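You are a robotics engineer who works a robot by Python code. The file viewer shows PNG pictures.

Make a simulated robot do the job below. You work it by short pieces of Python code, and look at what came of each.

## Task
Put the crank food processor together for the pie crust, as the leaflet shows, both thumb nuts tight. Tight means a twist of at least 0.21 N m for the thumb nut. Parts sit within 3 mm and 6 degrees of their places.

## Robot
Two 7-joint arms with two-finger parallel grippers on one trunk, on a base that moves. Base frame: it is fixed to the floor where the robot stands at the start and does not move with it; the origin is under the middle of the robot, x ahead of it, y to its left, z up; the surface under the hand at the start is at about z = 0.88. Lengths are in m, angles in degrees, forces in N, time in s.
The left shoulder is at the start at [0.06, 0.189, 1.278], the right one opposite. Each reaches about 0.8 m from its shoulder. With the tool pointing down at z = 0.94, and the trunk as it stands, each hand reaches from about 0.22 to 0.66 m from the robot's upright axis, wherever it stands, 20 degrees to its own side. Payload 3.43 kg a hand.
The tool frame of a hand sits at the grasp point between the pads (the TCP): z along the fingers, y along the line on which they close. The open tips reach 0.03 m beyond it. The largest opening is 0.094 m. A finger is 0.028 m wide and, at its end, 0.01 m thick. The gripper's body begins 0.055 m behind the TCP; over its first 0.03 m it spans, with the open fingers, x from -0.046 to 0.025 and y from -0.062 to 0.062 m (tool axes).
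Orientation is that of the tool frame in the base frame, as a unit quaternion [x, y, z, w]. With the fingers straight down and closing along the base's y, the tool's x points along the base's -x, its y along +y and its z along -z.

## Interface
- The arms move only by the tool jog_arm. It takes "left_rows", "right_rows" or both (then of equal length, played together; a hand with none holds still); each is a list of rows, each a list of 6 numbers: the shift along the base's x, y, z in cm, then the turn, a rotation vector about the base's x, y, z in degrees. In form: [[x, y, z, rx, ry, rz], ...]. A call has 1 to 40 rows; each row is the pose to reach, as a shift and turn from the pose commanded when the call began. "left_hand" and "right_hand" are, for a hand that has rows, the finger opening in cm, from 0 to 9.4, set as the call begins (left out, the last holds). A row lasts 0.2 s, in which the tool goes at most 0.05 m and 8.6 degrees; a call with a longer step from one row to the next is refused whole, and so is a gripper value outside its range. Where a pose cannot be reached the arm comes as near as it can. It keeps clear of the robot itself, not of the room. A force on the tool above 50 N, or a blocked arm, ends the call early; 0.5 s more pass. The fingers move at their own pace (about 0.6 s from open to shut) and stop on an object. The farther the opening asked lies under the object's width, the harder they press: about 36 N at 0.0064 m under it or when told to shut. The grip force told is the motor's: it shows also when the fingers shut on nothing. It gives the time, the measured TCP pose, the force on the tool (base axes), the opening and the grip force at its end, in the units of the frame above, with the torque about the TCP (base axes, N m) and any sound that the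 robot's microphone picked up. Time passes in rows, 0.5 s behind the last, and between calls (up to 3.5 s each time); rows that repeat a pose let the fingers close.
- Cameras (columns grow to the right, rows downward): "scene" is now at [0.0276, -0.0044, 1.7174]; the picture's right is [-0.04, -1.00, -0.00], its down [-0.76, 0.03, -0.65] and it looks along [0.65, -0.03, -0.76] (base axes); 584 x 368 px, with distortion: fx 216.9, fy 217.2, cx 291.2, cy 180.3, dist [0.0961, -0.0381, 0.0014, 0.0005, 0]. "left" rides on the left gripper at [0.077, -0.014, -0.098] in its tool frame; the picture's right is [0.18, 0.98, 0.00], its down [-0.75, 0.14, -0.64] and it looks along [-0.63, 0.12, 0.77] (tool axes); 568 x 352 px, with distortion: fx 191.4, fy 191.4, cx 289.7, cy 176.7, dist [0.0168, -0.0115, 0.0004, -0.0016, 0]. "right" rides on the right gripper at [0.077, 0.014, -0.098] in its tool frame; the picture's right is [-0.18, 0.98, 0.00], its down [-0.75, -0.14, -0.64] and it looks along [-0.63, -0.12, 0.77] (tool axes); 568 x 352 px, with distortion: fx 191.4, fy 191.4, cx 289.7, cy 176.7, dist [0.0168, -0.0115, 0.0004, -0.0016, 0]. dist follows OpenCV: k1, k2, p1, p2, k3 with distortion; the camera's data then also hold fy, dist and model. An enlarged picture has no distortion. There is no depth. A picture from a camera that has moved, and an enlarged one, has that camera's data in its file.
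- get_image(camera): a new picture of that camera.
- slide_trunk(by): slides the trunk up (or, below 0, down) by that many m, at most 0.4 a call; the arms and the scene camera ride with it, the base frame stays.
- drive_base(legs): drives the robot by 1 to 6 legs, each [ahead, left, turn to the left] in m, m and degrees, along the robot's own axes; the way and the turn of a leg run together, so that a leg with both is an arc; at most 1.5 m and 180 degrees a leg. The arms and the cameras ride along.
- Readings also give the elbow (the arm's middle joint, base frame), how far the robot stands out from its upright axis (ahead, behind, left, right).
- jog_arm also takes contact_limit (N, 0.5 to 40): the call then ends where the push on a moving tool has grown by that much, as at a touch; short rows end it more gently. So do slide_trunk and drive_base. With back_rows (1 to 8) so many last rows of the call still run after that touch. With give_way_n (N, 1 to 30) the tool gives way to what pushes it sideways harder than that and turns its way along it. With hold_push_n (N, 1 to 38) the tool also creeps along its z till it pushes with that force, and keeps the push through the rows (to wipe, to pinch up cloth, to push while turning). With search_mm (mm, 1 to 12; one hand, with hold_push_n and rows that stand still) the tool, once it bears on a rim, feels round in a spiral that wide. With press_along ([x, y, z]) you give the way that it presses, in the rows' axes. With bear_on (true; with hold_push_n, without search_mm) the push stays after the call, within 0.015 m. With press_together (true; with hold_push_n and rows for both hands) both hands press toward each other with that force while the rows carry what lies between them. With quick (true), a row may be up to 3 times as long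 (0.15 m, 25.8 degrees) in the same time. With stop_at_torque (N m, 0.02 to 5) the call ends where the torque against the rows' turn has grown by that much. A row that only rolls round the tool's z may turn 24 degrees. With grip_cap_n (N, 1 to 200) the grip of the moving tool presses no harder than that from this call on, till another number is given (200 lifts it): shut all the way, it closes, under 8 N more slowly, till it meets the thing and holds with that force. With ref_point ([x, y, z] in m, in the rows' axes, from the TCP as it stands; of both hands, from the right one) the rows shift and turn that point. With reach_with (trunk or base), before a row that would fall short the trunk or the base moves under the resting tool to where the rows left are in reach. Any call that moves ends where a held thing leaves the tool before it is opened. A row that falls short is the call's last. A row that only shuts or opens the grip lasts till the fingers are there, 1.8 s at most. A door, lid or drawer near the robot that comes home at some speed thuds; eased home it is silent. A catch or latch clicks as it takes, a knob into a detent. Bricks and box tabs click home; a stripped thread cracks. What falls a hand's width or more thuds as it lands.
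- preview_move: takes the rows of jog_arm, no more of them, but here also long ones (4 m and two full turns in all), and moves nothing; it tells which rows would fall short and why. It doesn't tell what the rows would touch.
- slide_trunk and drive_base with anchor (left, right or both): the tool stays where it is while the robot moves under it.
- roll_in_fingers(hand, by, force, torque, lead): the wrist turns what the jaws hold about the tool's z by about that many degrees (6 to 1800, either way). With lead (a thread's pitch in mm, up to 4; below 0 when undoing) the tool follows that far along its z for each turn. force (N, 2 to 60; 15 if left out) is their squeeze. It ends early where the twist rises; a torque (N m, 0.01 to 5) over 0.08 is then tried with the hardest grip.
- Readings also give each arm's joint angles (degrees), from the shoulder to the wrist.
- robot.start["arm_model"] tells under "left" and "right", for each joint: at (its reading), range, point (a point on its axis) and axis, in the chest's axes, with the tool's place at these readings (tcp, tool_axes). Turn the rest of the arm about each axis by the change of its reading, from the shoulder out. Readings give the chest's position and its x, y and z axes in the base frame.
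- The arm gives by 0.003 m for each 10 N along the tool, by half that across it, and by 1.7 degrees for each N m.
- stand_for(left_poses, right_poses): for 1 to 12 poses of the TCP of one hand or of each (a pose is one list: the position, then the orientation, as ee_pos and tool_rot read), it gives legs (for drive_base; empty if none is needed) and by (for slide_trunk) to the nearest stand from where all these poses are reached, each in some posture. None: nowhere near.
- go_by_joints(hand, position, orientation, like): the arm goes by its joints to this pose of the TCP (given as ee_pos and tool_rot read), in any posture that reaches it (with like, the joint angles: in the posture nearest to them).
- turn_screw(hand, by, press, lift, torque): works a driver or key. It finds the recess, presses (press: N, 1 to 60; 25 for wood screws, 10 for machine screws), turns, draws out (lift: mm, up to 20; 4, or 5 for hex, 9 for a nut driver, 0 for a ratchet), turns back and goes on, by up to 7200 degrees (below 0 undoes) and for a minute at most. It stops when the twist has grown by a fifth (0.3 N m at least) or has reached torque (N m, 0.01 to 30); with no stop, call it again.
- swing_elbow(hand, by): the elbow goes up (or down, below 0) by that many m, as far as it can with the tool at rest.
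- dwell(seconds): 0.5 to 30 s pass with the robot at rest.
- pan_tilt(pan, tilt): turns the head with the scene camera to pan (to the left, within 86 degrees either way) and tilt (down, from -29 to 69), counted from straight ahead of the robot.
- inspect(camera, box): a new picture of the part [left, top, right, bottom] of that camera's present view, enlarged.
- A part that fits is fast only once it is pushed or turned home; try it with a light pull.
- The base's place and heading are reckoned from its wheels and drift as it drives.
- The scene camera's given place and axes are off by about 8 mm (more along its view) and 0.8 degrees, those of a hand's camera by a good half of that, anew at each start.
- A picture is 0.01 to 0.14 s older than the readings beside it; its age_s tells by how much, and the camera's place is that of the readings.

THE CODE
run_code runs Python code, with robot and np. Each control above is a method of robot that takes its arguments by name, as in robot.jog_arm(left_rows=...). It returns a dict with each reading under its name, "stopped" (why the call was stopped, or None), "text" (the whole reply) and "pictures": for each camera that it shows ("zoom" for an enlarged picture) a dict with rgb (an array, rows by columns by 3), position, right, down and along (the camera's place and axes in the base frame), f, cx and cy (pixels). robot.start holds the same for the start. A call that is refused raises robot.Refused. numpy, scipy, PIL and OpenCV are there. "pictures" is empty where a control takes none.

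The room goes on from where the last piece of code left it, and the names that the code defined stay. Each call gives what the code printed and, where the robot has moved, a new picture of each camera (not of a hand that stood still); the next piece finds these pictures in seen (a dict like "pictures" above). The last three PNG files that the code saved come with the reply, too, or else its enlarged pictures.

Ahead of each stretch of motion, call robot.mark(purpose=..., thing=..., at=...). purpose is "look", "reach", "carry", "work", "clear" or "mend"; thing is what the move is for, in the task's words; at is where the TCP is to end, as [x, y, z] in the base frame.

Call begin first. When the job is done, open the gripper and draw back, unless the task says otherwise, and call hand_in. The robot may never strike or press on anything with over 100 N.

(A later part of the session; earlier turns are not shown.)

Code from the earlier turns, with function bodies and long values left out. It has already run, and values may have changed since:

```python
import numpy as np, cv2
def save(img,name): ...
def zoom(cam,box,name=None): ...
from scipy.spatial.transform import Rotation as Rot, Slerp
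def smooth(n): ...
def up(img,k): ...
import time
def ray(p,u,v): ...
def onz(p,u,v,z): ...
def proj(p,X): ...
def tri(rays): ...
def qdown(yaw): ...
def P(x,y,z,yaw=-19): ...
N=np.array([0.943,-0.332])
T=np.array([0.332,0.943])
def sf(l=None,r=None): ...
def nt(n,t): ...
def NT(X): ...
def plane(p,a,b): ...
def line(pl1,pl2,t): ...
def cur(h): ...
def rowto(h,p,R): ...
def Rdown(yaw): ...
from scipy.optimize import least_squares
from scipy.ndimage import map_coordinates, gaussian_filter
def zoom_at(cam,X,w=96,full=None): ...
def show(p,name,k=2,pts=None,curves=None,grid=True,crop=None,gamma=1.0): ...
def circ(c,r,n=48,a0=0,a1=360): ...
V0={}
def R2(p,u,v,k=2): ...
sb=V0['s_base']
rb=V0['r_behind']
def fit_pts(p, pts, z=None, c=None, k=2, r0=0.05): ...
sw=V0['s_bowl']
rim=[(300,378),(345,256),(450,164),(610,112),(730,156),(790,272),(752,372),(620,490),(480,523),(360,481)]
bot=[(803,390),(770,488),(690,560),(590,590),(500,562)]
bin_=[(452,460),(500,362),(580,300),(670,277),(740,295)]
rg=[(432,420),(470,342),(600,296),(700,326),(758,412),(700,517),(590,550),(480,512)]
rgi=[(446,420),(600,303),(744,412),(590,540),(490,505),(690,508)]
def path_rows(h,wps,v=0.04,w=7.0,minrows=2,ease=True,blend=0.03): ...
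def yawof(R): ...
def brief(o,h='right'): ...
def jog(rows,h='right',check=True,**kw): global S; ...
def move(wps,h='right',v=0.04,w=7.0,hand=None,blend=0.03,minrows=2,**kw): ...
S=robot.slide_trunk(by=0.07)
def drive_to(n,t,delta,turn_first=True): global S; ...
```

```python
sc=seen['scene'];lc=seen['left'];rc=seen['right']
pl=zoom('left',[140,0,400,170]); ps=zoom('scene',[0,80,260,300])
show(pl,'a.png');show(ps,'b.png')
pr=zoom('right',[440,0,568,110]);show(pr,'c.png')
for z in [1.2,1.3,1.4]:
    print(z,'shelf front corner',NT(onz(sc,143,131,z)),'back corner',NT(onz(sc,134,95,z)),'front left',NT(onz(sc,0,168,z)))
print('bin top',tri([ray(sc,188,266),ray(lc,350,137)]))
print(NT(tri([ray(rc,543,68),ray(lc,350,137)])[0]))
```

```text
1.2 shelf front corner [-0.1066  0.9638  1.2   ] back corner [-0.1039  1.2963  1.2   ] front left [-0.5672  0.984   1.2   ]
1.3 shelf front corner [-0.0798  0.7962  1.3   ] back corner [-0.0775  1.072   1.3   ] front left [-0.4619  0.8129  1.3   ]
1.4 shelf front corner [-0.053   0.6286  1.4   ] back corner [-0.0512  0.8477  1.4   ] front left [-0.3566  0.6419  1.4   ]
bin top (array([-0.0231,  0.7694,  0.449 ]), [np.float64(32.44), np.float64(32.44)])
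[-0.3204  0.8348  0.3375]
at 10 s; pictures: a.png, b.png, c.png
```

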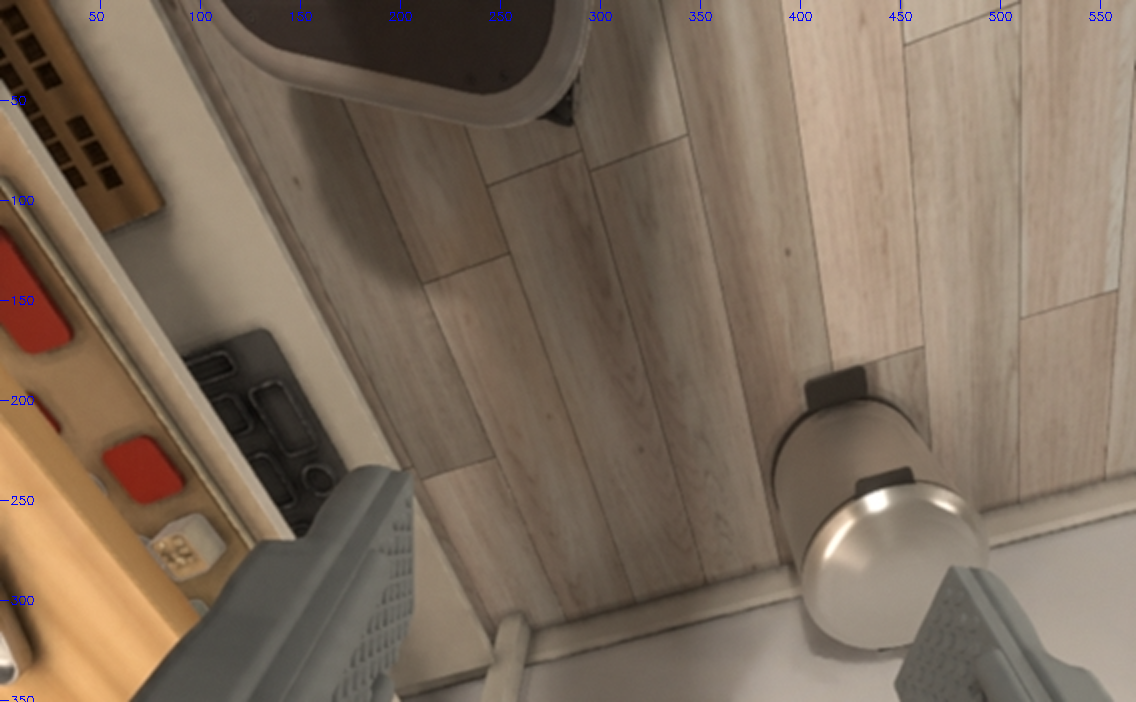

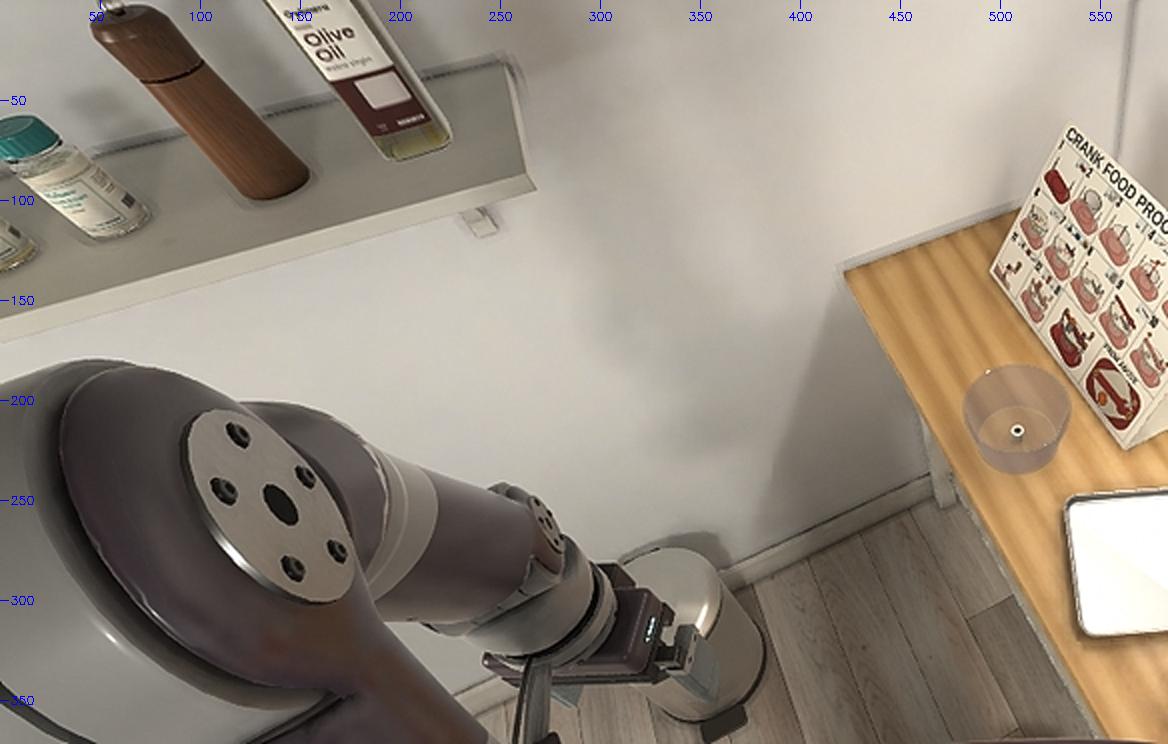

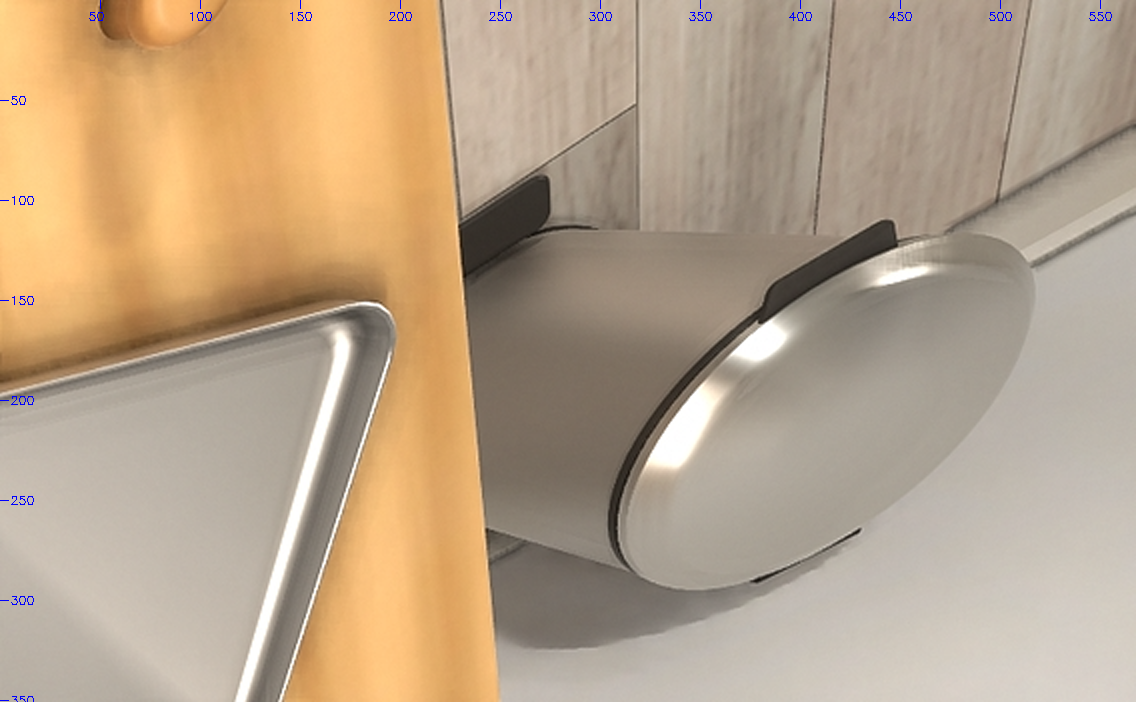

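```python
VIEWS={}
def snap(name,cam='right',rows=(0,1,2,3)):
    """mosaic of 6x zooms covering the unhidden part of the picture"""
    full=robot.get_image(camera=cam)['pictures'][cam]
    tiles=[]
    for j in range(5):
        for i in range(8):
            l=min(i*68,568-95); t=j*44
            tiles.append(zoom(cam,[l,t,l+95,t+59]))
    VIEWS[name]=dict(full=full,tiles=tiles,S=dict((k,v) for k,v in S.items() if k!='pictures'))
    return VIEWS[name]
CAL=np.zeros(6)
def corr(p,cal=None):
    cal=CAL if cal is None else cal
    M=np.stack([p['right'],p['down'],p['along']],1)
    U,_,Vt=np.linalg.svd(M);M=U@Vt
    q=dict(p); q['position']=np.array(p['position'])+M@cal[:3]
    M2=M@Rot.from_rotvec(cal[3:]).as_matrix()
    q['right'],q['down'],q['along']=M2.T
    return q
def virt(name,X,size=(560,360),f=None,cal=None):
    """stitch the tiles into one undistorted picture centred on X (same camera axes)"""
    V=VIEWS[name]; base=corr(V['tiles'][0],cal); f=f or 1150.
    q=dict(base); q['f']=f;q['cx']=0;q['cy']=0
    u,v=proj(q,X)[0]; q['cx']=size[0]/2-u; q['cy']=size[1]/2-v
    acc=np.zeros((size[1],size[0],3));W=np.zeros((size[1],size[0]))
    for t in V['tiles']:
        s=f/t['f']; A=np.array([[s,0,q['cx']-s*t['cx']],[0,s,q['cy']-s*t['cy']]])
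        h,w=t['rgb'].shape[:2]
        if A[0,2]>size[0] or A[1,2]>size[1] or A[0,2]+s*w<0 or A[1,2]+s*h<0: continue
        wt=np.outer(np.minimum(np.arange(h),np.arange(h)[::-1]).clip(0,40)/40,np.minimum(np.arange(w),np.arange(w)[::-1]).clip(0,40)/40).astype(np.float32)**2
        im=cv2.warpAffine(t['rgb'].astype(np.float32),A,size,flags=cv2.INTER_CUBIC,borderMode=cv2.BORDER_REPLICATE); ww=cv2.warpAffine(wt,A,size)
        acc+=im*ww[...,None];W+=ww
    q['rgb']=np.clip(acc/np.maximum(W,1e-6)[...,None],0,255).astype(np.uint8); q['view']=name
    return q
t0=time.time();snap('v1');print(time.time()-t0)
print([ (round(t['f']),t['cx'],t['cy']) for t in VIEWS['v1']['tiles'][:10]])
print(set(tuple(t['position'])+tuple(t['along']) for t in VIEWS['v1']['tiles']))
a=virt('v1',[0.58,-0.11,0.89],size=(1200,800)); show(a,'a.png',k=1)
b=virt('v1',[0.70,0.05,0.92],size=(1000,700)); show(b,'b.png',k=1)
```

```text
41.84582543373108
[(835, 1409.5, 863.0), (1062, 1256.0, 999.0), (1126, 905.1, 1039.1), (1140, 508.5, 1047.5), (1139, 105.7, 1048.1), (1120, -290.5, 1037.0), (1053, -643.2, 995.9), (851, -816.3, 875.4), (974, 1549.9, 718.7), (1115, 1296.2, 777.1)]
{(np.float64(0.485), np.float64(-0.1871), np.float64(1.343), np.float64(0.5388), np.float64(0.3445), np.float64(-0.7688))}
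at 10 s; pictures: a.png, b.png
```

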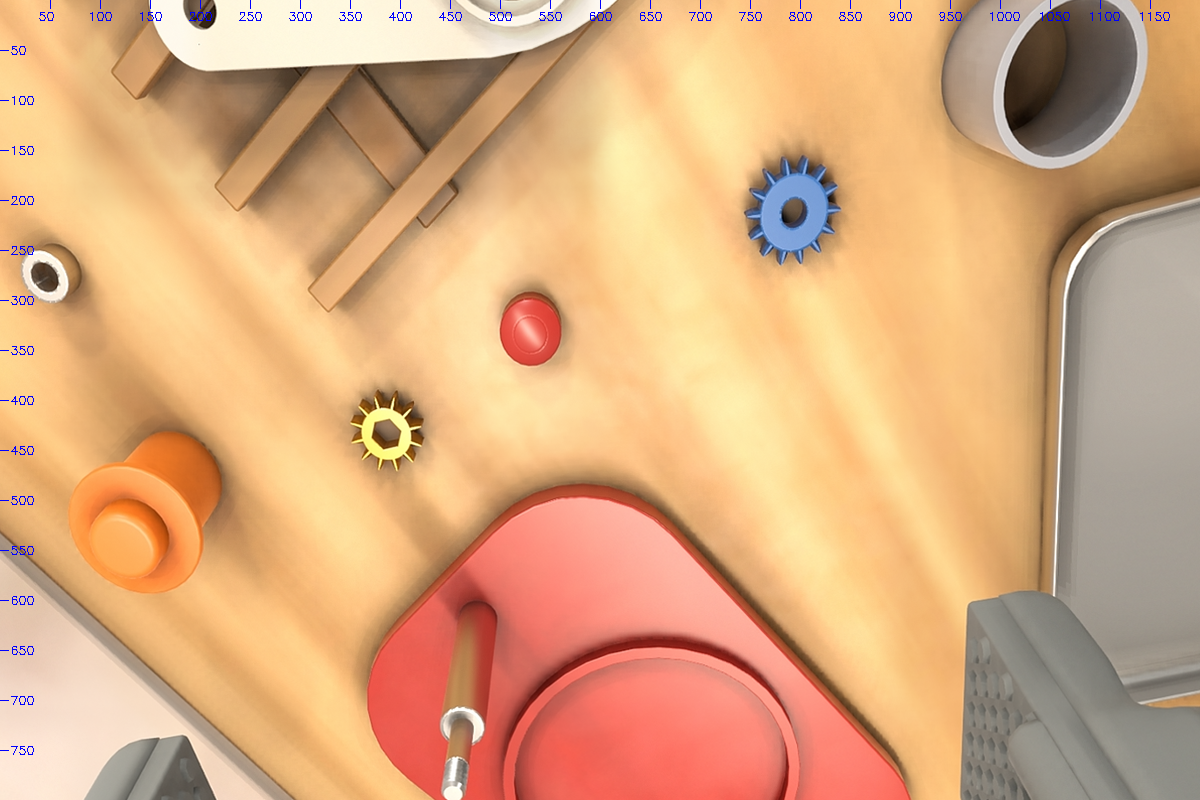

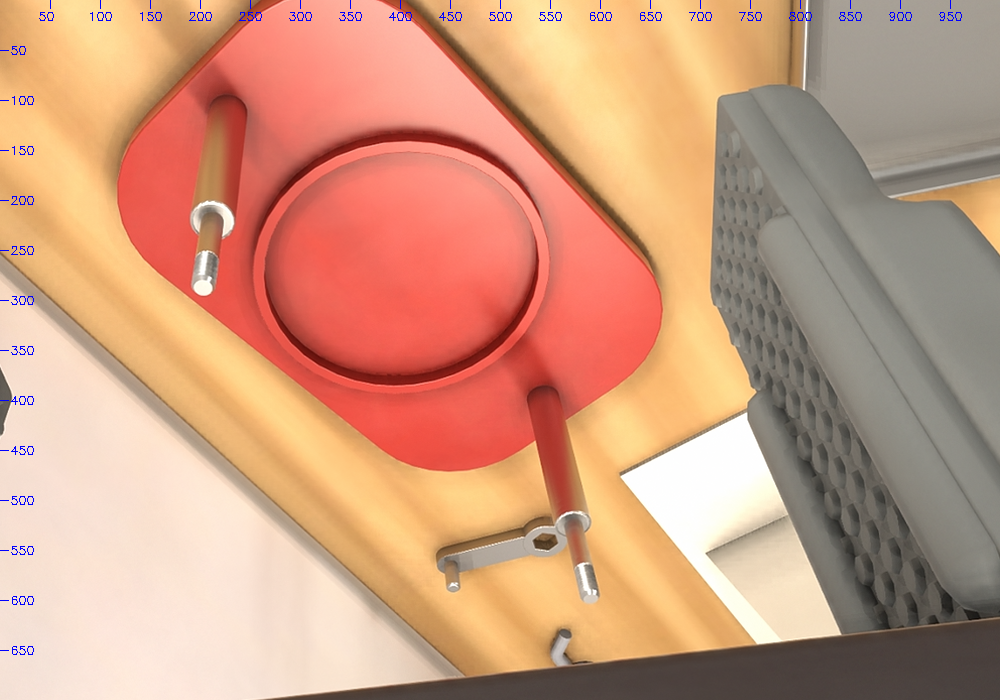

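```python
robot.mark(purpose='reach',thing='bowl',at=[0.47,0.357,0.93])
move([([0.53,0.05,1.13],Rdown(5))])
snap('v2')
a=virt('v2',[0.56,-0.1,0.89],size=(1200,900),f=800); show(a,'a.png',k=1)
b=virt('v2',[0.66,0.05,0.92],size=(1200,800)); show(b,'b.png',k=1)
```

```text
t 12.2 stop: None | pos [0.5289, 0.0535, 1.1321] yaw 5.16 z [-0.002  -0.0001] F [1.5, 0.5, -0.7] T [-0.01, -0.01, -0.01] w 0.094 g 0.1 J [12.9, 35.6, 11.3, 104.9, 0.0, 28.2, 25.0] chest z 1.3463
at 12 s; pictures: scene, right, left, a.png, b.png
```

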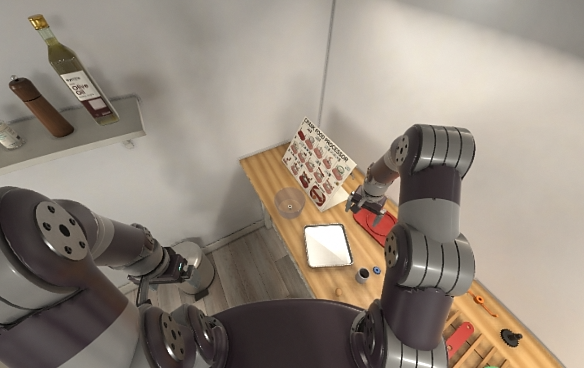

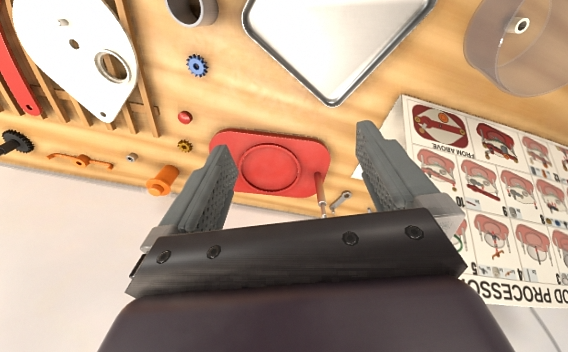

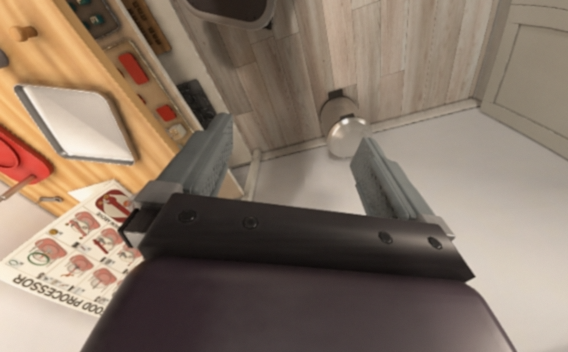

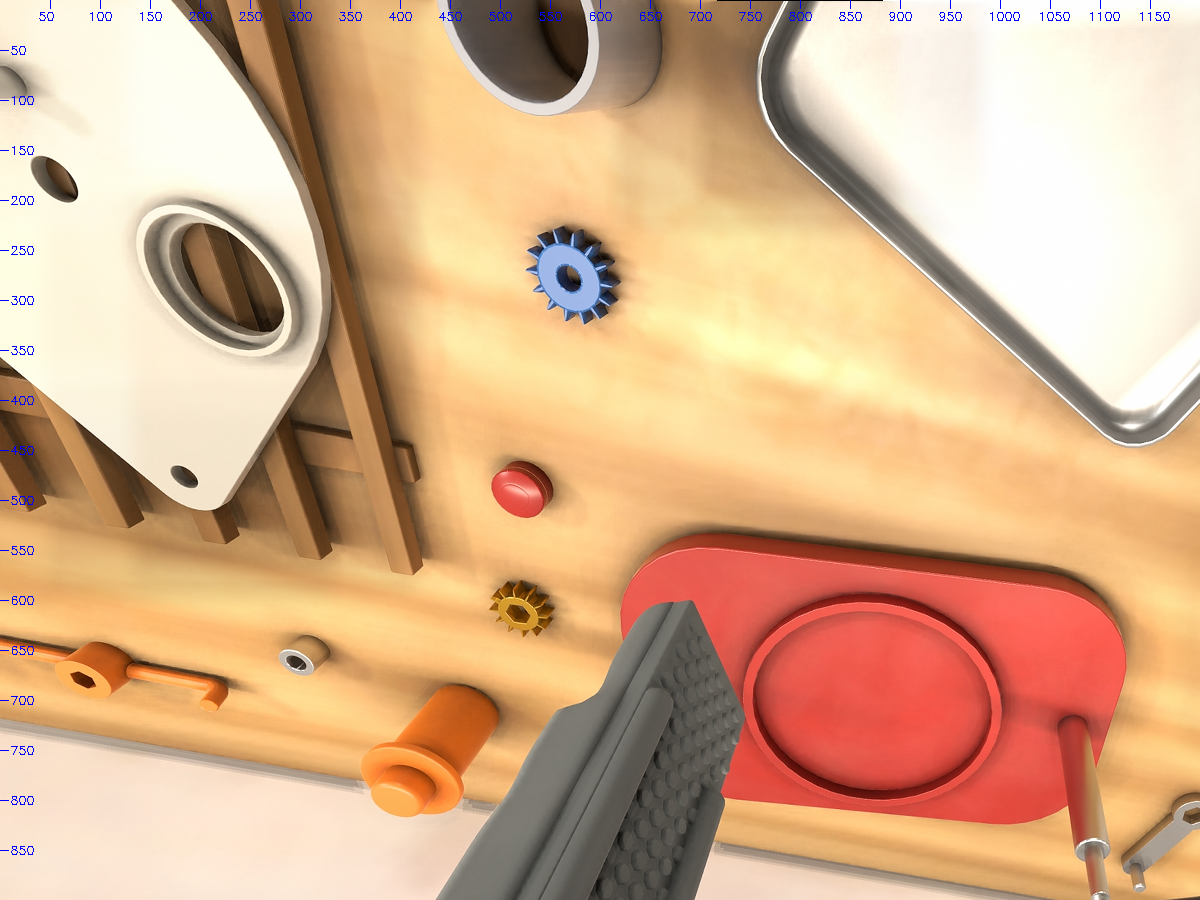

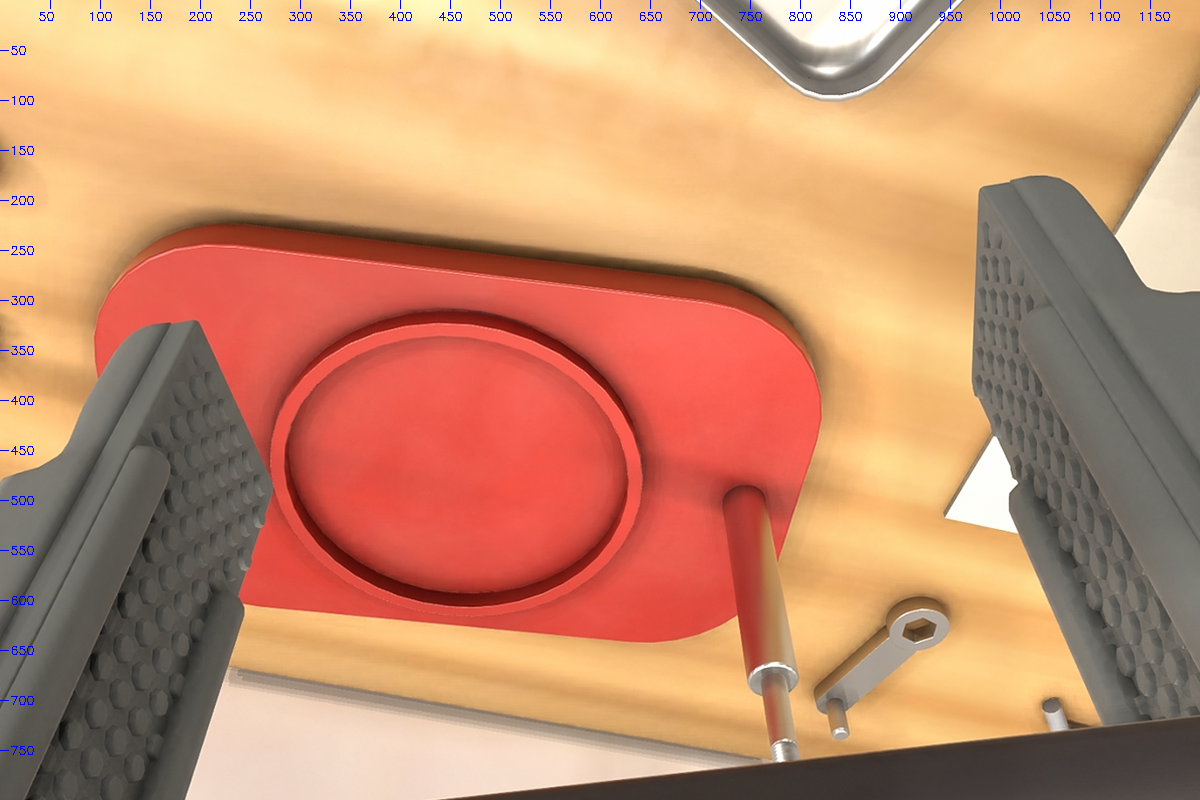

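```python
for k in ['v1','v2']:
    s=VIEWS[k]['S']
    print(k,s['robot x, y, heading'],s['chest position'],s['chest axes'],s['left_ee_pos'],s['left_tool_rot'],s['left_joint angles'])
print(sc['position'],seen['scene']['position'],sc['along'],seen['scene']['along'],sc['right'],seen['scene']['right'])
print(lc['position'],seen['left']['position'],lc['along'],seen['left']['along'])
def shift(a,b,box):
    x0,y0,x1,y1=box
    A=cv2.cvtColor(a['rgb'],cv2.COLOR_RGB2GRAY)[y0:y1,x0:x1].astype(np.float32);B=cv2.cvtColor(b['rgb'],cv2.COLOR_RGB2GRAY)[y0:y1,x0:x1].astype(np.float32)
    W=np.eye(2,3,dtype=np.float32); cc,W=cv2.findTransformECC(A,B,W,cv2.MOTION_TRANSLATION); return W[:,2],cc
print('scene tray',shift(sc,seen['scene'],(295,215,355,275)),'oil',shift(sc,seen['scene'],(20,10,140,140)))
print('left tray',shift(lc,seen['left'],(5,70,140,170)),'bin',shift(lc,seen['left'],(310,80,380,135)))
for X in ([0.42,0.12,0.89],): print(proj(sc,X),proj(seen['scene'],X),proj(lc,X),proj(seen['left'],X))
```

```text
v1 [0.0158, -0.0451, 43.0] [0.0197, -0.0497, 1.3464] [[0.7318, 0.6815, 0.0004], [-0.6815, 0.7318, 0.003], [0.0017, -0.0024, 1.0]] [-0.0248, 0.3068, 1.2137] [-0.366, 0.93, 0.001, -0.001] [33.9, -11.5, 23.5, 143.1, -0.2, 24.8, -33.7]
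v2 [0.0157, -0.0448, 43.0] [0.0181, -0.0444, 1.3463] [[0.7317, 0.6816, -0.001], [-0.6816, 0.7317, 0.0001], [0.0008, 0.0006, 1.0]] [-0.0253, 0.3113, 1.2132] [-0.366, 0.93, -0.001, -0.001] [33.9, -11.4, 23.5, 143.1, -0.1, 24.9, -33.8]
[ 0.0412 -0.035   1.7866] [ 0.0395 -0.0294  1.7866] [ 0.4899  0.423  -0.7623] [ 0.4904  0.4208 -0.7632] [ 0.6509 -0.7592 -0.003 ] [ 0.6512 -0.7589 -0.0001]
[-0.0726  0.2436  1.3128] [-0.0729  0.2479  1.3127] [ 0.3789  0.5179 -0.7669] [ 0.3792  0.5161 -0.768 ]
scene tray (array([0.6117, 0.105 ], dtype=float32), 0.9881082357913509) oil (array([ 0.4472, -0.5958], dtype=float32), 0.9836844509732615)
left tray (array([-1.3946, -0.5814], dtype=float32), 0.987811369916887) bin (array([0.0336, 0.0795], dtype=float32), 0.9974826906459963)
[[322.0917 247.0547]] [[322.8106 247.3304]] [[ 86.0062 124.4654]] [[ 84.6608 122.9461]]
at 12 s; pictures: none, as the robot has not moved
```

```python
def edges(p,X,s=6,pol=0,sig=1.0,minq=3.0,chan=None):
    """X: closed/open 3D curve points with tangents; returns edge pixel points near the projected curve"""
    Xp,Tn=X
    q=proj(p,Xp); q2=proj(p,Xp+1e-4*Tn); t=q2-q; t/=np.linalg.norm(t,axis=1)[:,None]; nrm=np.stack([t[:,1],-t[:,0]],1)
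    key=('_g',sig)
    if key not in p: p[key]=gaussian_filter(p['rgb'].astype(np.float32),(sig,sig,0))
    G=p[key]; ds=np.arange(-s-1,s+1.01,0.25)
    pts=q[:,None,:]+ds[None,:,None]*nrm[:,None,:]
    prof=np.stack([np.mean([map_coordinates(G[...,c],[pts[...,1]+o*t[:,None,1],pts[...,0]+o*t[:,None,0]],order=1,mode='nearest') for o in (-1,0,1)],0) for c in range(3)],-1)
    g=(prof[:,4:]-prof[:,:-4]); dd=ds[2:-2]
    mag=np.linalg.norm(g,axis=2) if chan is None else np.clip(g@np.array(chan),0,None)
    sc_=mag*np.exp(-0.5*(dd/(1.2*s))**2)
    ismax=np.zeros_like(mag,bool); ismax[:,1:-1]=(mag[:,1:-1]>=mag[:,:-2])&(mag[:,1:-1]>=mag[:,2:])
    sc_=sc_*ismax; i=sc_.argmax(1); k=np.arange(len(i)); m=mag[k,i]
    H,W=p['rgb'].shape[:2]
    ok=(m>minq)&ismax[k,i]&(q[:,0]>s)&(q[:,1]>s)&(q[:,0]<W-s)&(q[:,1]<H-s)
    i=np.clip(i,1,len(dd)-2); a,b,c=mag[k,i-1],mag[k,i],mag[k,i+1]; off=dd[i]+0.25*np.clip(0.5*(a-c)/(a-2*b+c-1e-9),-1,1)
    return (q+off[:,None]*nrm),nrm,ok,m
def circT(c,r,n=72,a0=0,a1=360):
    a=np.radians(np.linspace(a0,a1,n,endpoint=(a1-a0<360)))
    return np.array(c)+r*np.stack([np.cos(a),np.sin(a),0*a],1),np.stack([-np.sin(a),np.cos(a),0*a],1)
def fitcirc(p,c,r,ss=(8,4,2.5,2),fixr=False,arcs=((0,360),),n=90,minq=4.0,chan=None):
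    c=np.array(c,float)
    def curve(x):
        L=[circT([x[0],x[1],c[2]],r if fixr else x[2],max(8,int(n*(b-a)/360)),a,b) for a,b in arcs]
        return np.concatenate([l[0] for l in L]),np.concatenate([l[1] for l in L])
    x=np.array([c[0],c[1],r])
    for s in ss:
        e,nr,ok,m=edges(p,curve(x),s,minq=minq,chan=chan)
        f=lambda x:((proj(p,curve(x)[0])-e)*nr).sum(1)[ok]
        x=least_squares(f,x,loss='cauchy',f_scale=max(0.5,s/5),x_scale=1e-3).x
    res=f(x); inl=np.abs(res)<1.0
    return dict(c=np.array([x[0],x[1],c[2]]),r=r if fixr else x[2],e=e[ok][inl],rms=res[inl].std(),frac=inl.sum()/len(ok),p=p)
def sheet(items,name,k=1,cols=4,cell=280):
    ims=[]
    for p,curves,lab,ctr in items:
        u,v=proj(p,ctr)[0]; ext=max([np.abs(proj(p,c)-[u,v]).max() for c in curves]+[20])*1.35
        s=cell/2/ext; A=np.array([[s,0,cell/2-s*u],[0,s,cell/2-s*v]])
        im=cv2.warpAffine(p['rgb'],A,(cell,cell),flags=cv2.INTER_CUBIC).copy()
        for c in curves:
            for a in proj(p,c)*s+A[:,2]: cv2.circle(im,(int(a[0]*8),int(a[1]*8)),8,(0,255,255),-1,cv2.LINE_AA,3)
        cv2.putText(im,lab,(3,14),0,0.45,(0,0,0),3);cv2.putText(im,lab,(3,14),0,0.45,(255,255,255),1); ims.append(im)
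    while len(ims)%cols: ims.append(np.zeros_like(ims[0]))
    save(np.vstack([np.hstack(ims[i:i+cols]) for i in range(0,len(ims),cols)]),name)
a1=virt('v1',[0.58,-0.11,0.89],size=(1200,800)); b1=virt('v1',[0.70,0.05,0.92],size=(1000,700))
a2=virt('v2',[0.56,-0.1,0.89],size=(1200,900),f=800); b2=virt('v2',[0.66,0.05,0.92],size=(1200,800))
PTS={}
for nm,r1,r2 in [('blue',ray(a1,793,212),ray(a2,569,277)),('yellow',ray(a1,386,434),ray(a2,518,612)),('sp1',ray(a1,44,277),ray(a2,296,661)),('pusher',ray(a1,124,543),ray(a2,396,797)),('cap',ray(a1,530,334),ray(a2,518,494)),('lidhole',ray(a1,199,11),ray(a2,184,476)),
    ('Lsh',ray(b1,573,523),ray(b2,772,679)),('crankhex',ray(b1,545,541),ray(b2,920,628)),('crankpin',ray(b1,453,586),ray(b2,840,733)),('leafc',ray(b1,621,474),ray(b2,945,517)),('boss',ray(VIEWS['v1']['full'],459,159),ray(VIEWS['v2']['full'],523,24))]:
    X,e=tri([r1,r2]);PTS[nm]=X;print(nm,X,e[0])
```

```text
blue [ 0.4959 -0.0874  0.8886] 0.42
yellow [ 0.6338 -0.1715  0.8884] 0.13
sp1 [ 0.6491 -0.2952  0.8913] 0.08
pusher [ 0.6943 -0.234   0.9504] 0.01
cap [ 0.575  -0.1434  0.8902] 0.22
lidhole [ 0.5504 -0.2743  0.8998] 0.11
Lsh [0.7224 0.0969 0.9877] 0.55
crankhex [0.808  0.1722 0.8888] 0.84
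crankpin [0.851  0.1377 0.9066] 1.11
leafc [0.7492 0.1768 0.8858] 1.46
boss [0.4873 0.3943 0.8867] 1.27
at 12 s; pictures: none, as the robot has not moved
```

```python
print(onz(VIEWS['v2']['full'],523,24,0.905),onz(VIEWS['v1']['full'],459,159,0.905))
move([([0.485,0.29,1.10],Rdown(-8)),([0.478,0.367,1.02],Rdown(-12))],hand=4.6)
snap('v3')
a=virt('v3',[0.478,0.367,0.92],size=(1200,900),f=1000); show(a,'a.png',k=1)
```

```text
[0.4842 0.3759 0.905 ] [0.4883 0.3719 0.905 ]
Traceback (most recent call last):
  File "code24", line 3, in <module>
    move([([0.485,0.29,1.10],Rdown(-8)),([0.478,0.367,1.02],Rdown(-12))],hand=4.6)
    ~~~~^^^^^^^^^^^^^^^^^^^^^^^^^^^^^^^^^^^^^^^^^^^^^^^^^^^^^^^^^^^^^^^^^^^^^^^^^^
  File "code18", line 41, in move
    return jog(rows,h,**kw)
  File "code18", line 36, in jog
    if 'every row is in reach' not in t: raise RuntimeError(t)
                                         ^^^^^^^^^^^^^^^^^^^^^
RuntimeError: right hand would fall short: row 10, 11 (row 10: joint 6 at its end (1 is at the shoulder); short by 0.029 m and 1.0 degrees; no clear posture reaches the last pose from here; it does with the base 0.1 m ahead and 0.0 to the left; it does with the tool turned by [15.0, -3.0, 0.0] degrees about the base axes; with reach_with the robot looks for a place from which the rows are in reach)
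at 12 s; pictures: scene
```

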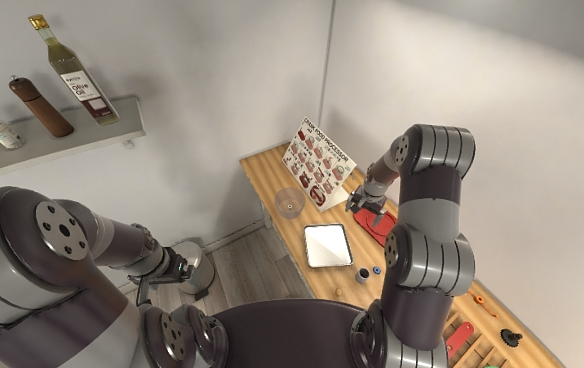

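```python
show(V0['r_ring'],'a.png'); 
V0['r_shaft']=None
r0=robot.start['pictures']['right'];s0=robot.start['pictures']['scene']
X,e=tri([R2(V0['s_ring'],630,517),ray(r0,307,57)]);print('shaft tip',X,NT(X),e)
X=onz(r0,303,46,0.92);print('holder',X,NT(X))
X=onz(r0,282,187,0.888);print('black',X,NT(X))
X=onz(VIEWS['v2']['full'],17,141,0.888);print('black v2',X,NT(X))
X=onz(r0,255,123,0.90);print('ring',X,NT(X))
X=onz(r0,439,17,0.895);print('cream',X,NT(X))
X=onz(r0,324,197,0.895);print('wiper',X,NT(X))
print('boss',NT(np.array([0.486,0.374,0.9])))
def shoulder():
    return np.array(S['chest position'])+np.array(S['chest axes']).T@np.array([0.0585,-0.188,0])
print(shoulder(),NT(shoulder()))
f=fitcirc(b2,onz(b2,456,466,0.90),0.0645);print(f['c'],f['r'],f['rms'],f['frac'],NT(f['c']))
```

```text
shaft tip [ 0.2862 -0.4045  0.9903] [ 0.4042 -0.2865  0.9903] [np.float64(3.18), np.float64(3.18)]
holder [ 0.2846 -0.404   0.92  ] [ 0.4025 -0.2865  0.92  ]
black [ 0.5943 -0.5046  0.888 ] [ 0.7279 -0.2785  0.888 ]
black v2 [ 0.5858 -0.5046  0.888 ] [ 0.7199 -0.2814  0.888 ]
ring [ 0.398  -0.5185  0.9   ] [ 0.5475 -0.3568  0.9   ]
cream [ 0.2884 -0.1947  0.895 ] [ 0.3366 -0.0878  0.895 ]
wiper [ 0.6476 -0.3947  0.895 ] [ 0.7417 -0.1572  0.895 ]
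boss [0.3341 0.514  0.9   ]
[ 0.189  -0.1421  1.3462] [ 0.2254 -0.0712  1.3462]
[ 0.6963 -0.0037  0.9   ] 0.06361551832235926 0.4714907255747882 0.4777777777777778 [0.6578 0.2276 0.9   ]
at 12 s; pictures: a.png
```

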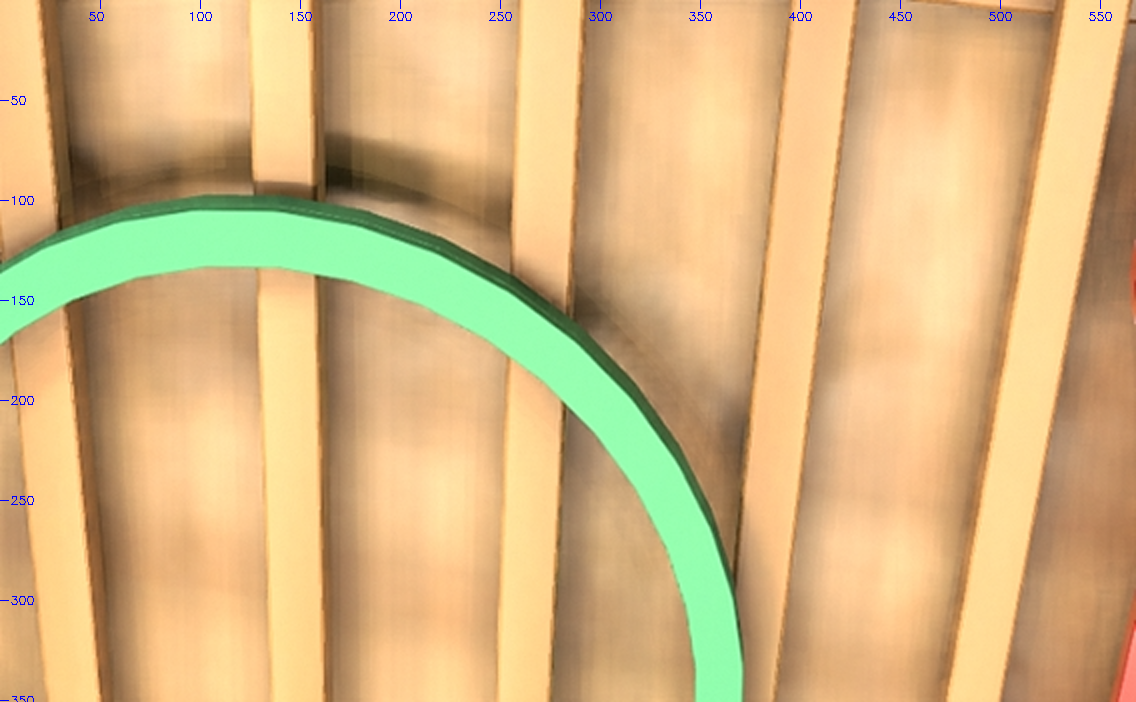

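```python
x,y,hd=S['robot x, y, heading']; print(NT(np.array([x,y,0])))
robot.mark(purpose='reach',thing='bowl',at=[0.485,0.373,0.925])
drive_to(0.032,0.033,62.4)
print(NT(shoulder()))
move([([0.492,0.29,1.10],Rdown(-8)),([0.484,0.373,1.02],Rdown(-12))],hand=4.6)
snap('v3')
a=virt('v3',[0.484,0.373,0.92],size=(1200,900),f=1000); show(a,'a.png',k=1)
```

```text
[ 0.0297 -0.037   0.    ]
[[0.06313087025985958, 0.030409157654114265, 0]]
t 13.8 stop: None | pos [0.5537, 0.1199, 1.1301] yaw 5.16 z [ 0.0002 -0.004 ] F [0.2, 0.7, -0.1] T [0.0, 0.01, 0.0] w 0.094 g 0.0 J [12.9, 35.6, 11.3, 105.0, 0.0, 28.1, 25.0] chest z 1.3458
[0.042, 0.0157, 42.9] [0.494, 0.259, 0.353, 0.333]
[ 0.2289 -0.0001  1.3458]
t 16.2 stop: None | pos [0.4832, 0.3712, 1.0208] yaw -11.93 z [-0.0038  0.0024] F [0.6, -0.6, -0.4] T [-0.03, 0.0, 0.01] w 0.0462 g 0.1 J [-16.0, 72.4, 2.9, 61.8, 0.3, 42.9, 70.8] chest z 1.3467
at 16 s; pictures: scene, right, left, a.png
```

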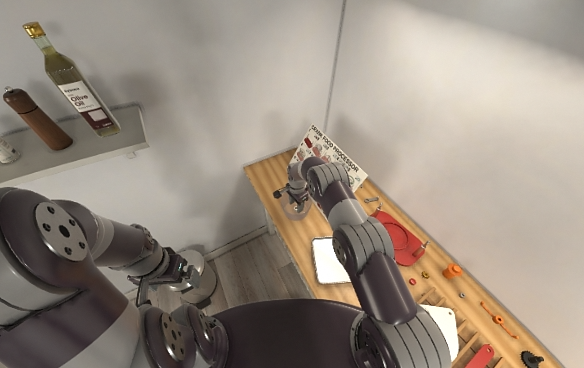

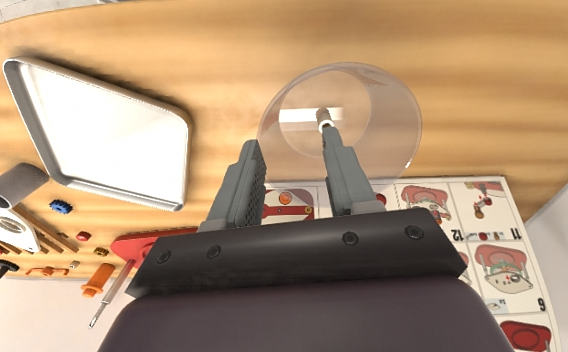

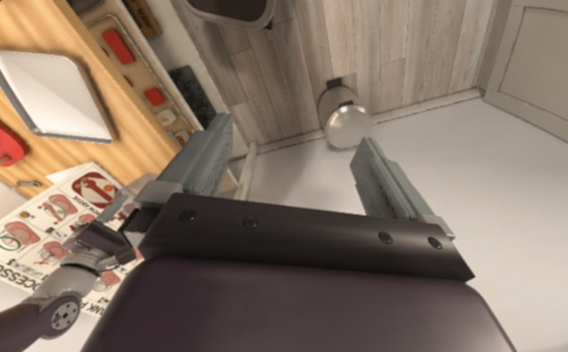

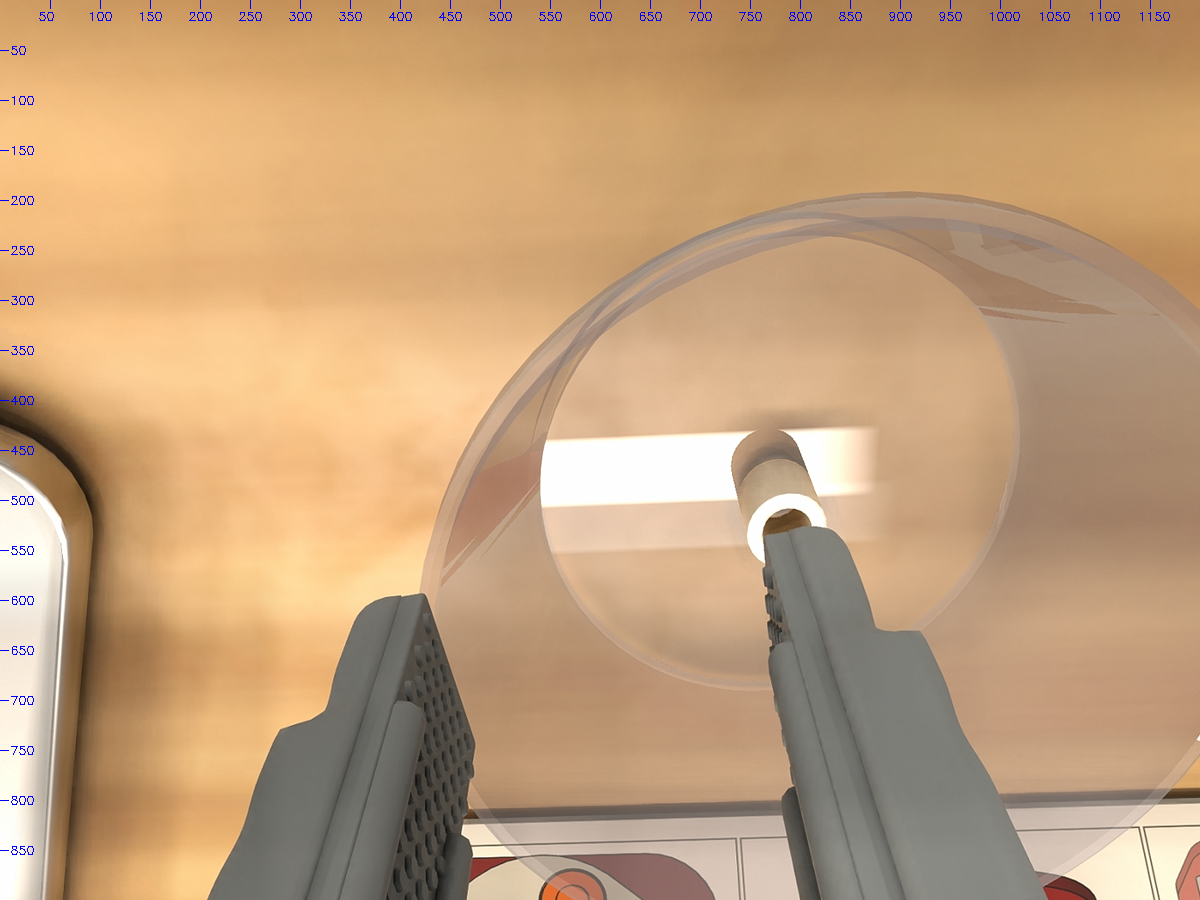

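```python
a3=a
print('boss',onz(a3,788,531,0.905))
f3=VIEWS['v3']['full']
print('blue',onz(f3,60,208,0.8886),'was',PTS['blue'])
print('cap',onz(f3,83,238,0.890),'was',PTS['cap'])
s3=seen['scene']; s2=sc
print('scene now: cap',onz(s3,412,282,0.89),'tray corner',onz(s3,318,283,0.895),'table corner',onz(s3,243,167,0.88))
print('scene v1: cap',onz(s2,398,264,0.89),'tray corner',onz(s2,306,266,0.895),'table corner',onz(s2,239,158,0.88),'boss',onz(s2,290,206,0.905))
print('scene start: cap',onz(s0,316,208,0.89),'boss',onz(V0['s_bowl'],302.3,197.3,0.905))
b=virt('v3',[0.6,-0.1,0.9],size=(1000,800),f=1150); show(b,'a.png',k=1,pts=list(PTS.values()))
b=virt('v2',[0.48,0.37,0.9],size=(1000,800),f=800); show(b,'b.png',k=1,pts=[[0.484,0.373,0.905]])
p=zoom_at('scene',[0.48,0.39,0.9]);show(p,'c.png')
```

```text
boss [0.5232 0.4035 0.905 ]
blue [ 0.4994 -0.082   0.8886] was [ 0.4959 -0.0874  0.8886]
cap [ 0.5775 -0.1361  0.89  ] was [ 0.575  -0.1434  0.8902]
scene now: cap [ 0.5568 -0.144   0.89  ] tray corner [0.3167 0.1168 0.895 ] table corner [0.5408 0.8089 0.88  ]
scene v1: cap [ 0.5622 -0.1454  0.89  ] tray corner [0.3123 0.1232 0.895 ] table corner [0.554  0.8192 0.88  ] boss [0.4804 0.3526 0.905 ]
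scene start: cap [ 0.5599 -0.1374  0.89  ] boss [0.4726 0.3591 0.905 ]
at 16 s; pictures: a.png, b.png, c.png
```

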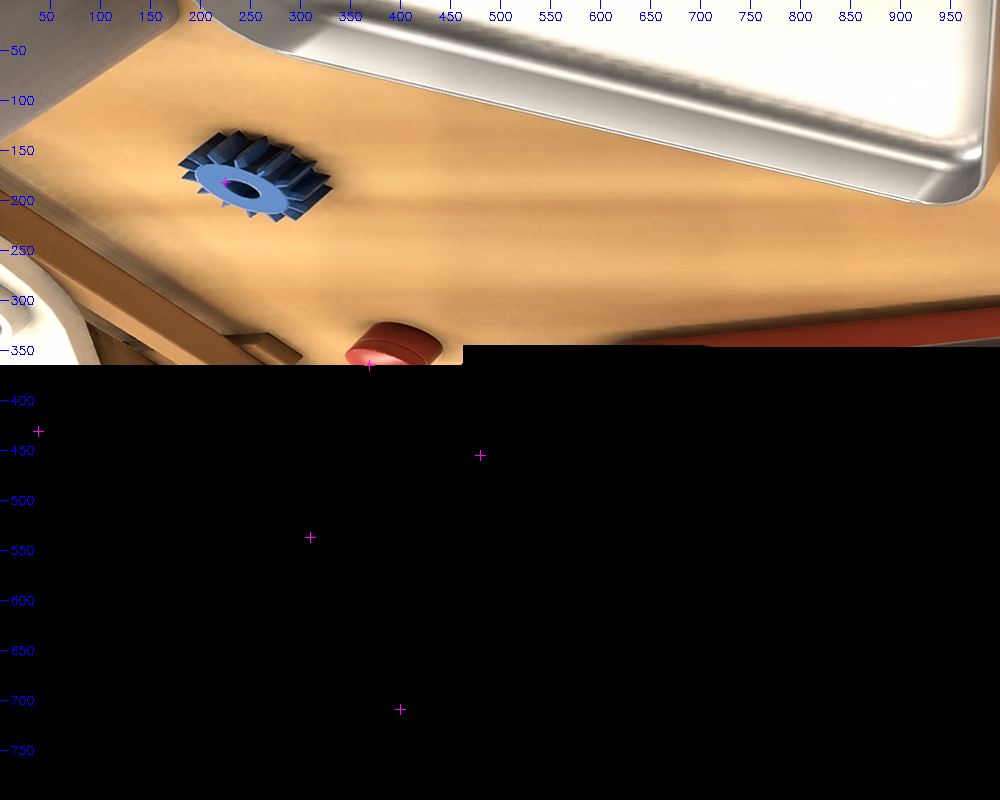

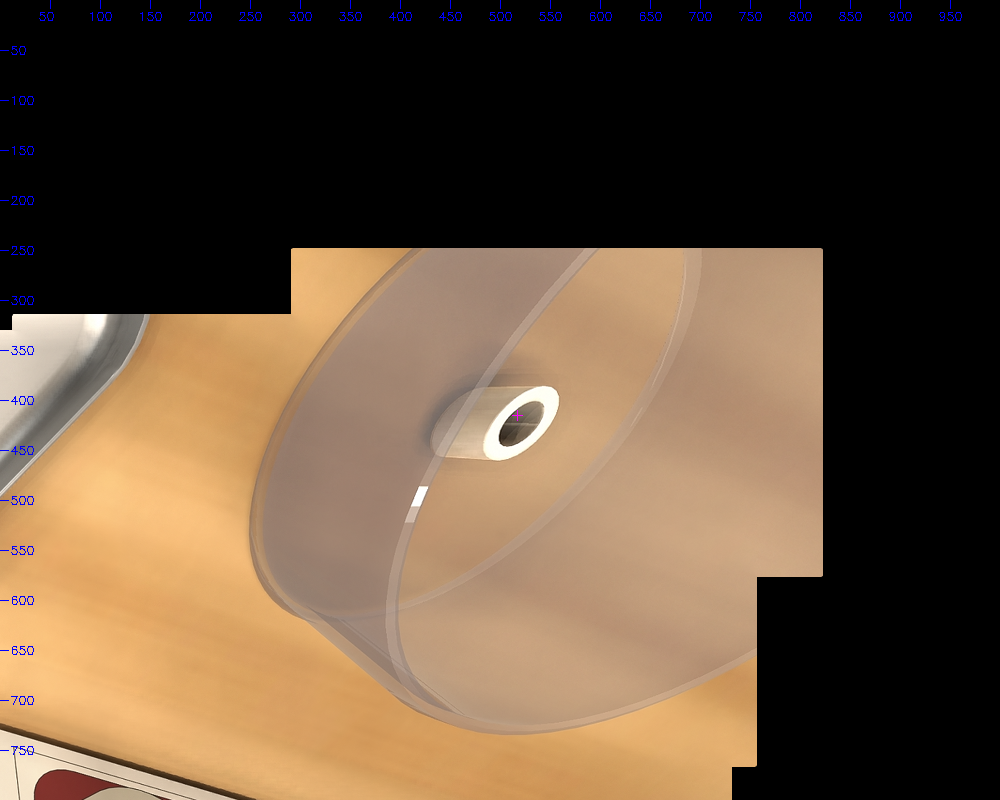

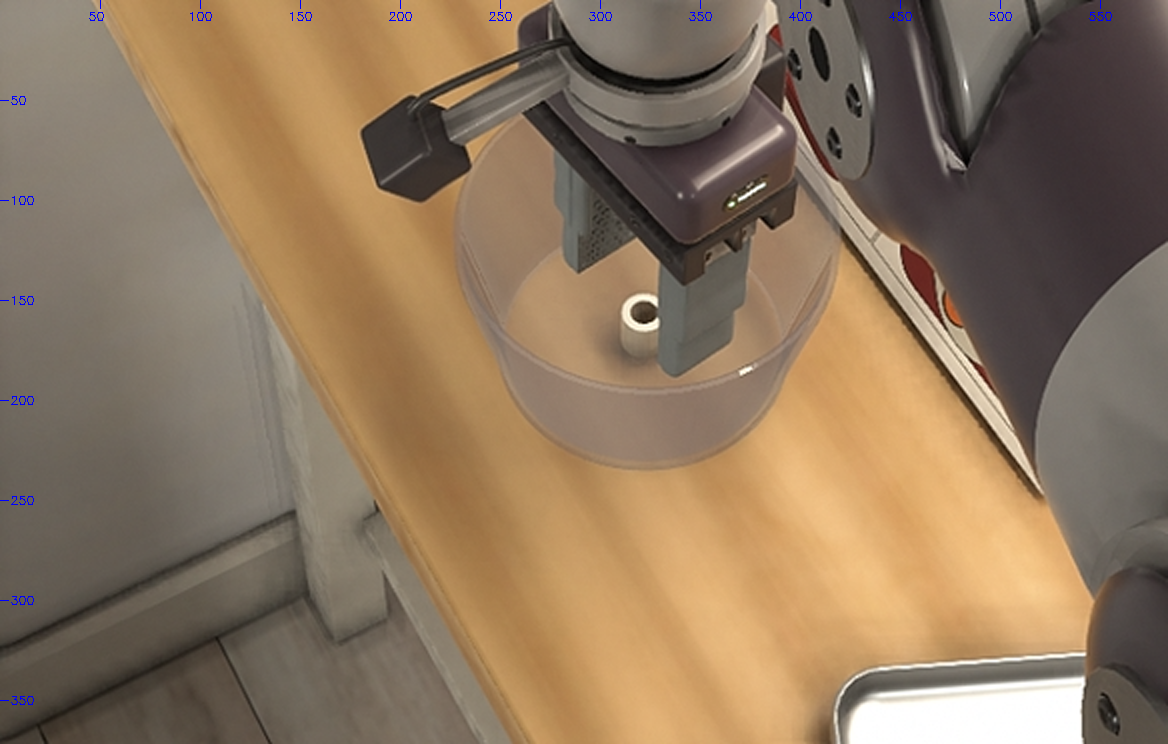

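```python
print('boss scene now',onz(p,320,156.5,0.905),'leaf corner now',onz(p,1040/2,494/2,0.882))
print('boss start',onz(V0['s_bowl'],302.3,197.3,0.905),'leaf corner',onz(V0['s_bowl'],1030/2,200/2,0.882))
print(tri([ray(p,320,156.5),ray(a3,788,531)]))
print(onz(f3,326,125,0.905))
print(f3['position'],f3['right'],f3['along'],a3['position'],a3['right'],a3['along'],a3['cx'],a3['cy'],a3['f'])
save(np.vstack([up(sc['rgb'][150:270,230:400],4),up(seen['scene']['rgb'][150:270,230:400],4)]),'a.png')
print(S['text'])
```

```text
boss scene now [0.5119 0.3908 0.905 ] leaf corner now [0.5608 0.2311 0.882 ]
boss start [0.4726 0.3591 0.905 ] leaf corner [0.5568 0.2352 0.882 ]
(array([0.5326, 0.4037, 0.8755]), [np.float64(5.07), np.float64(5.07)])
[0.5203 0.4036 0.905 ]
[0.4134 0.4015 1.1191] [ 0.3831  0.9237 -0.0008] [ 0.5896 -0.2452 -0.7695] [0.4134 0.4014 1.1191] [ 0.3831  0.9237 -0.0007] [ 0.5896 -0.2451 -0.7696] 595.2784346081415 789.7316892259905 1000
clock: 16.2
left_ee_pos: [-0.0022, 0.3726, 1.214]
left_tool_rot: [-0.366, 0.931, 0.0, 0.0]
left_ft_force: [-0.4, -0.2, 0.2]
left_wrist_torque: [0.01, 0.0, 0.0]
left_width: 0.0938
left_gripper_force: 0.0
left_joint angles: [34.0, -11.6, 23.5, 143.3, -0.1, 24.8, -34.0]
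left_elbow: [-0.0361, 0.229, 1.6517]
right_ee_pos: [0.4832, 0.3712, 1.0208]
right_tool_rot: [0.104, 0.995, 0.001, -0.002]
right_ft_force: [0.6, -0.6, -0.4]
right_wrist_torque: [-0.03, 0.0, 0.01]
right_width: 0.0462
right_gripper_force: 0.1
right_joint angles: [-16.0, 72.4, 2.9, 61.8, 0.3, 42.9, 70.8]
right_elbow: [0.3753, 0.1896, 1.3995]
right joints allow a turn about the tool's z of: [100.0, -240.0]
trunk travel left (down, up): [-0.919, 0.071]
robot x, y, heading: [0.0418, 0.0154, 42.9]
stands out: [0.618, 0.259, 0.353, 0.269]
chest position: [0.044, 0.0185, 1.3467]
chest axes: [[0.7306, 0.6828, -0.0015], [-0.6828, 0.7306, -0.0007], [0.0006, 0.0015, 1.0]]
head pan, tilt: [-2.3, 49.7]
at 16 s; pictures: a.png
```

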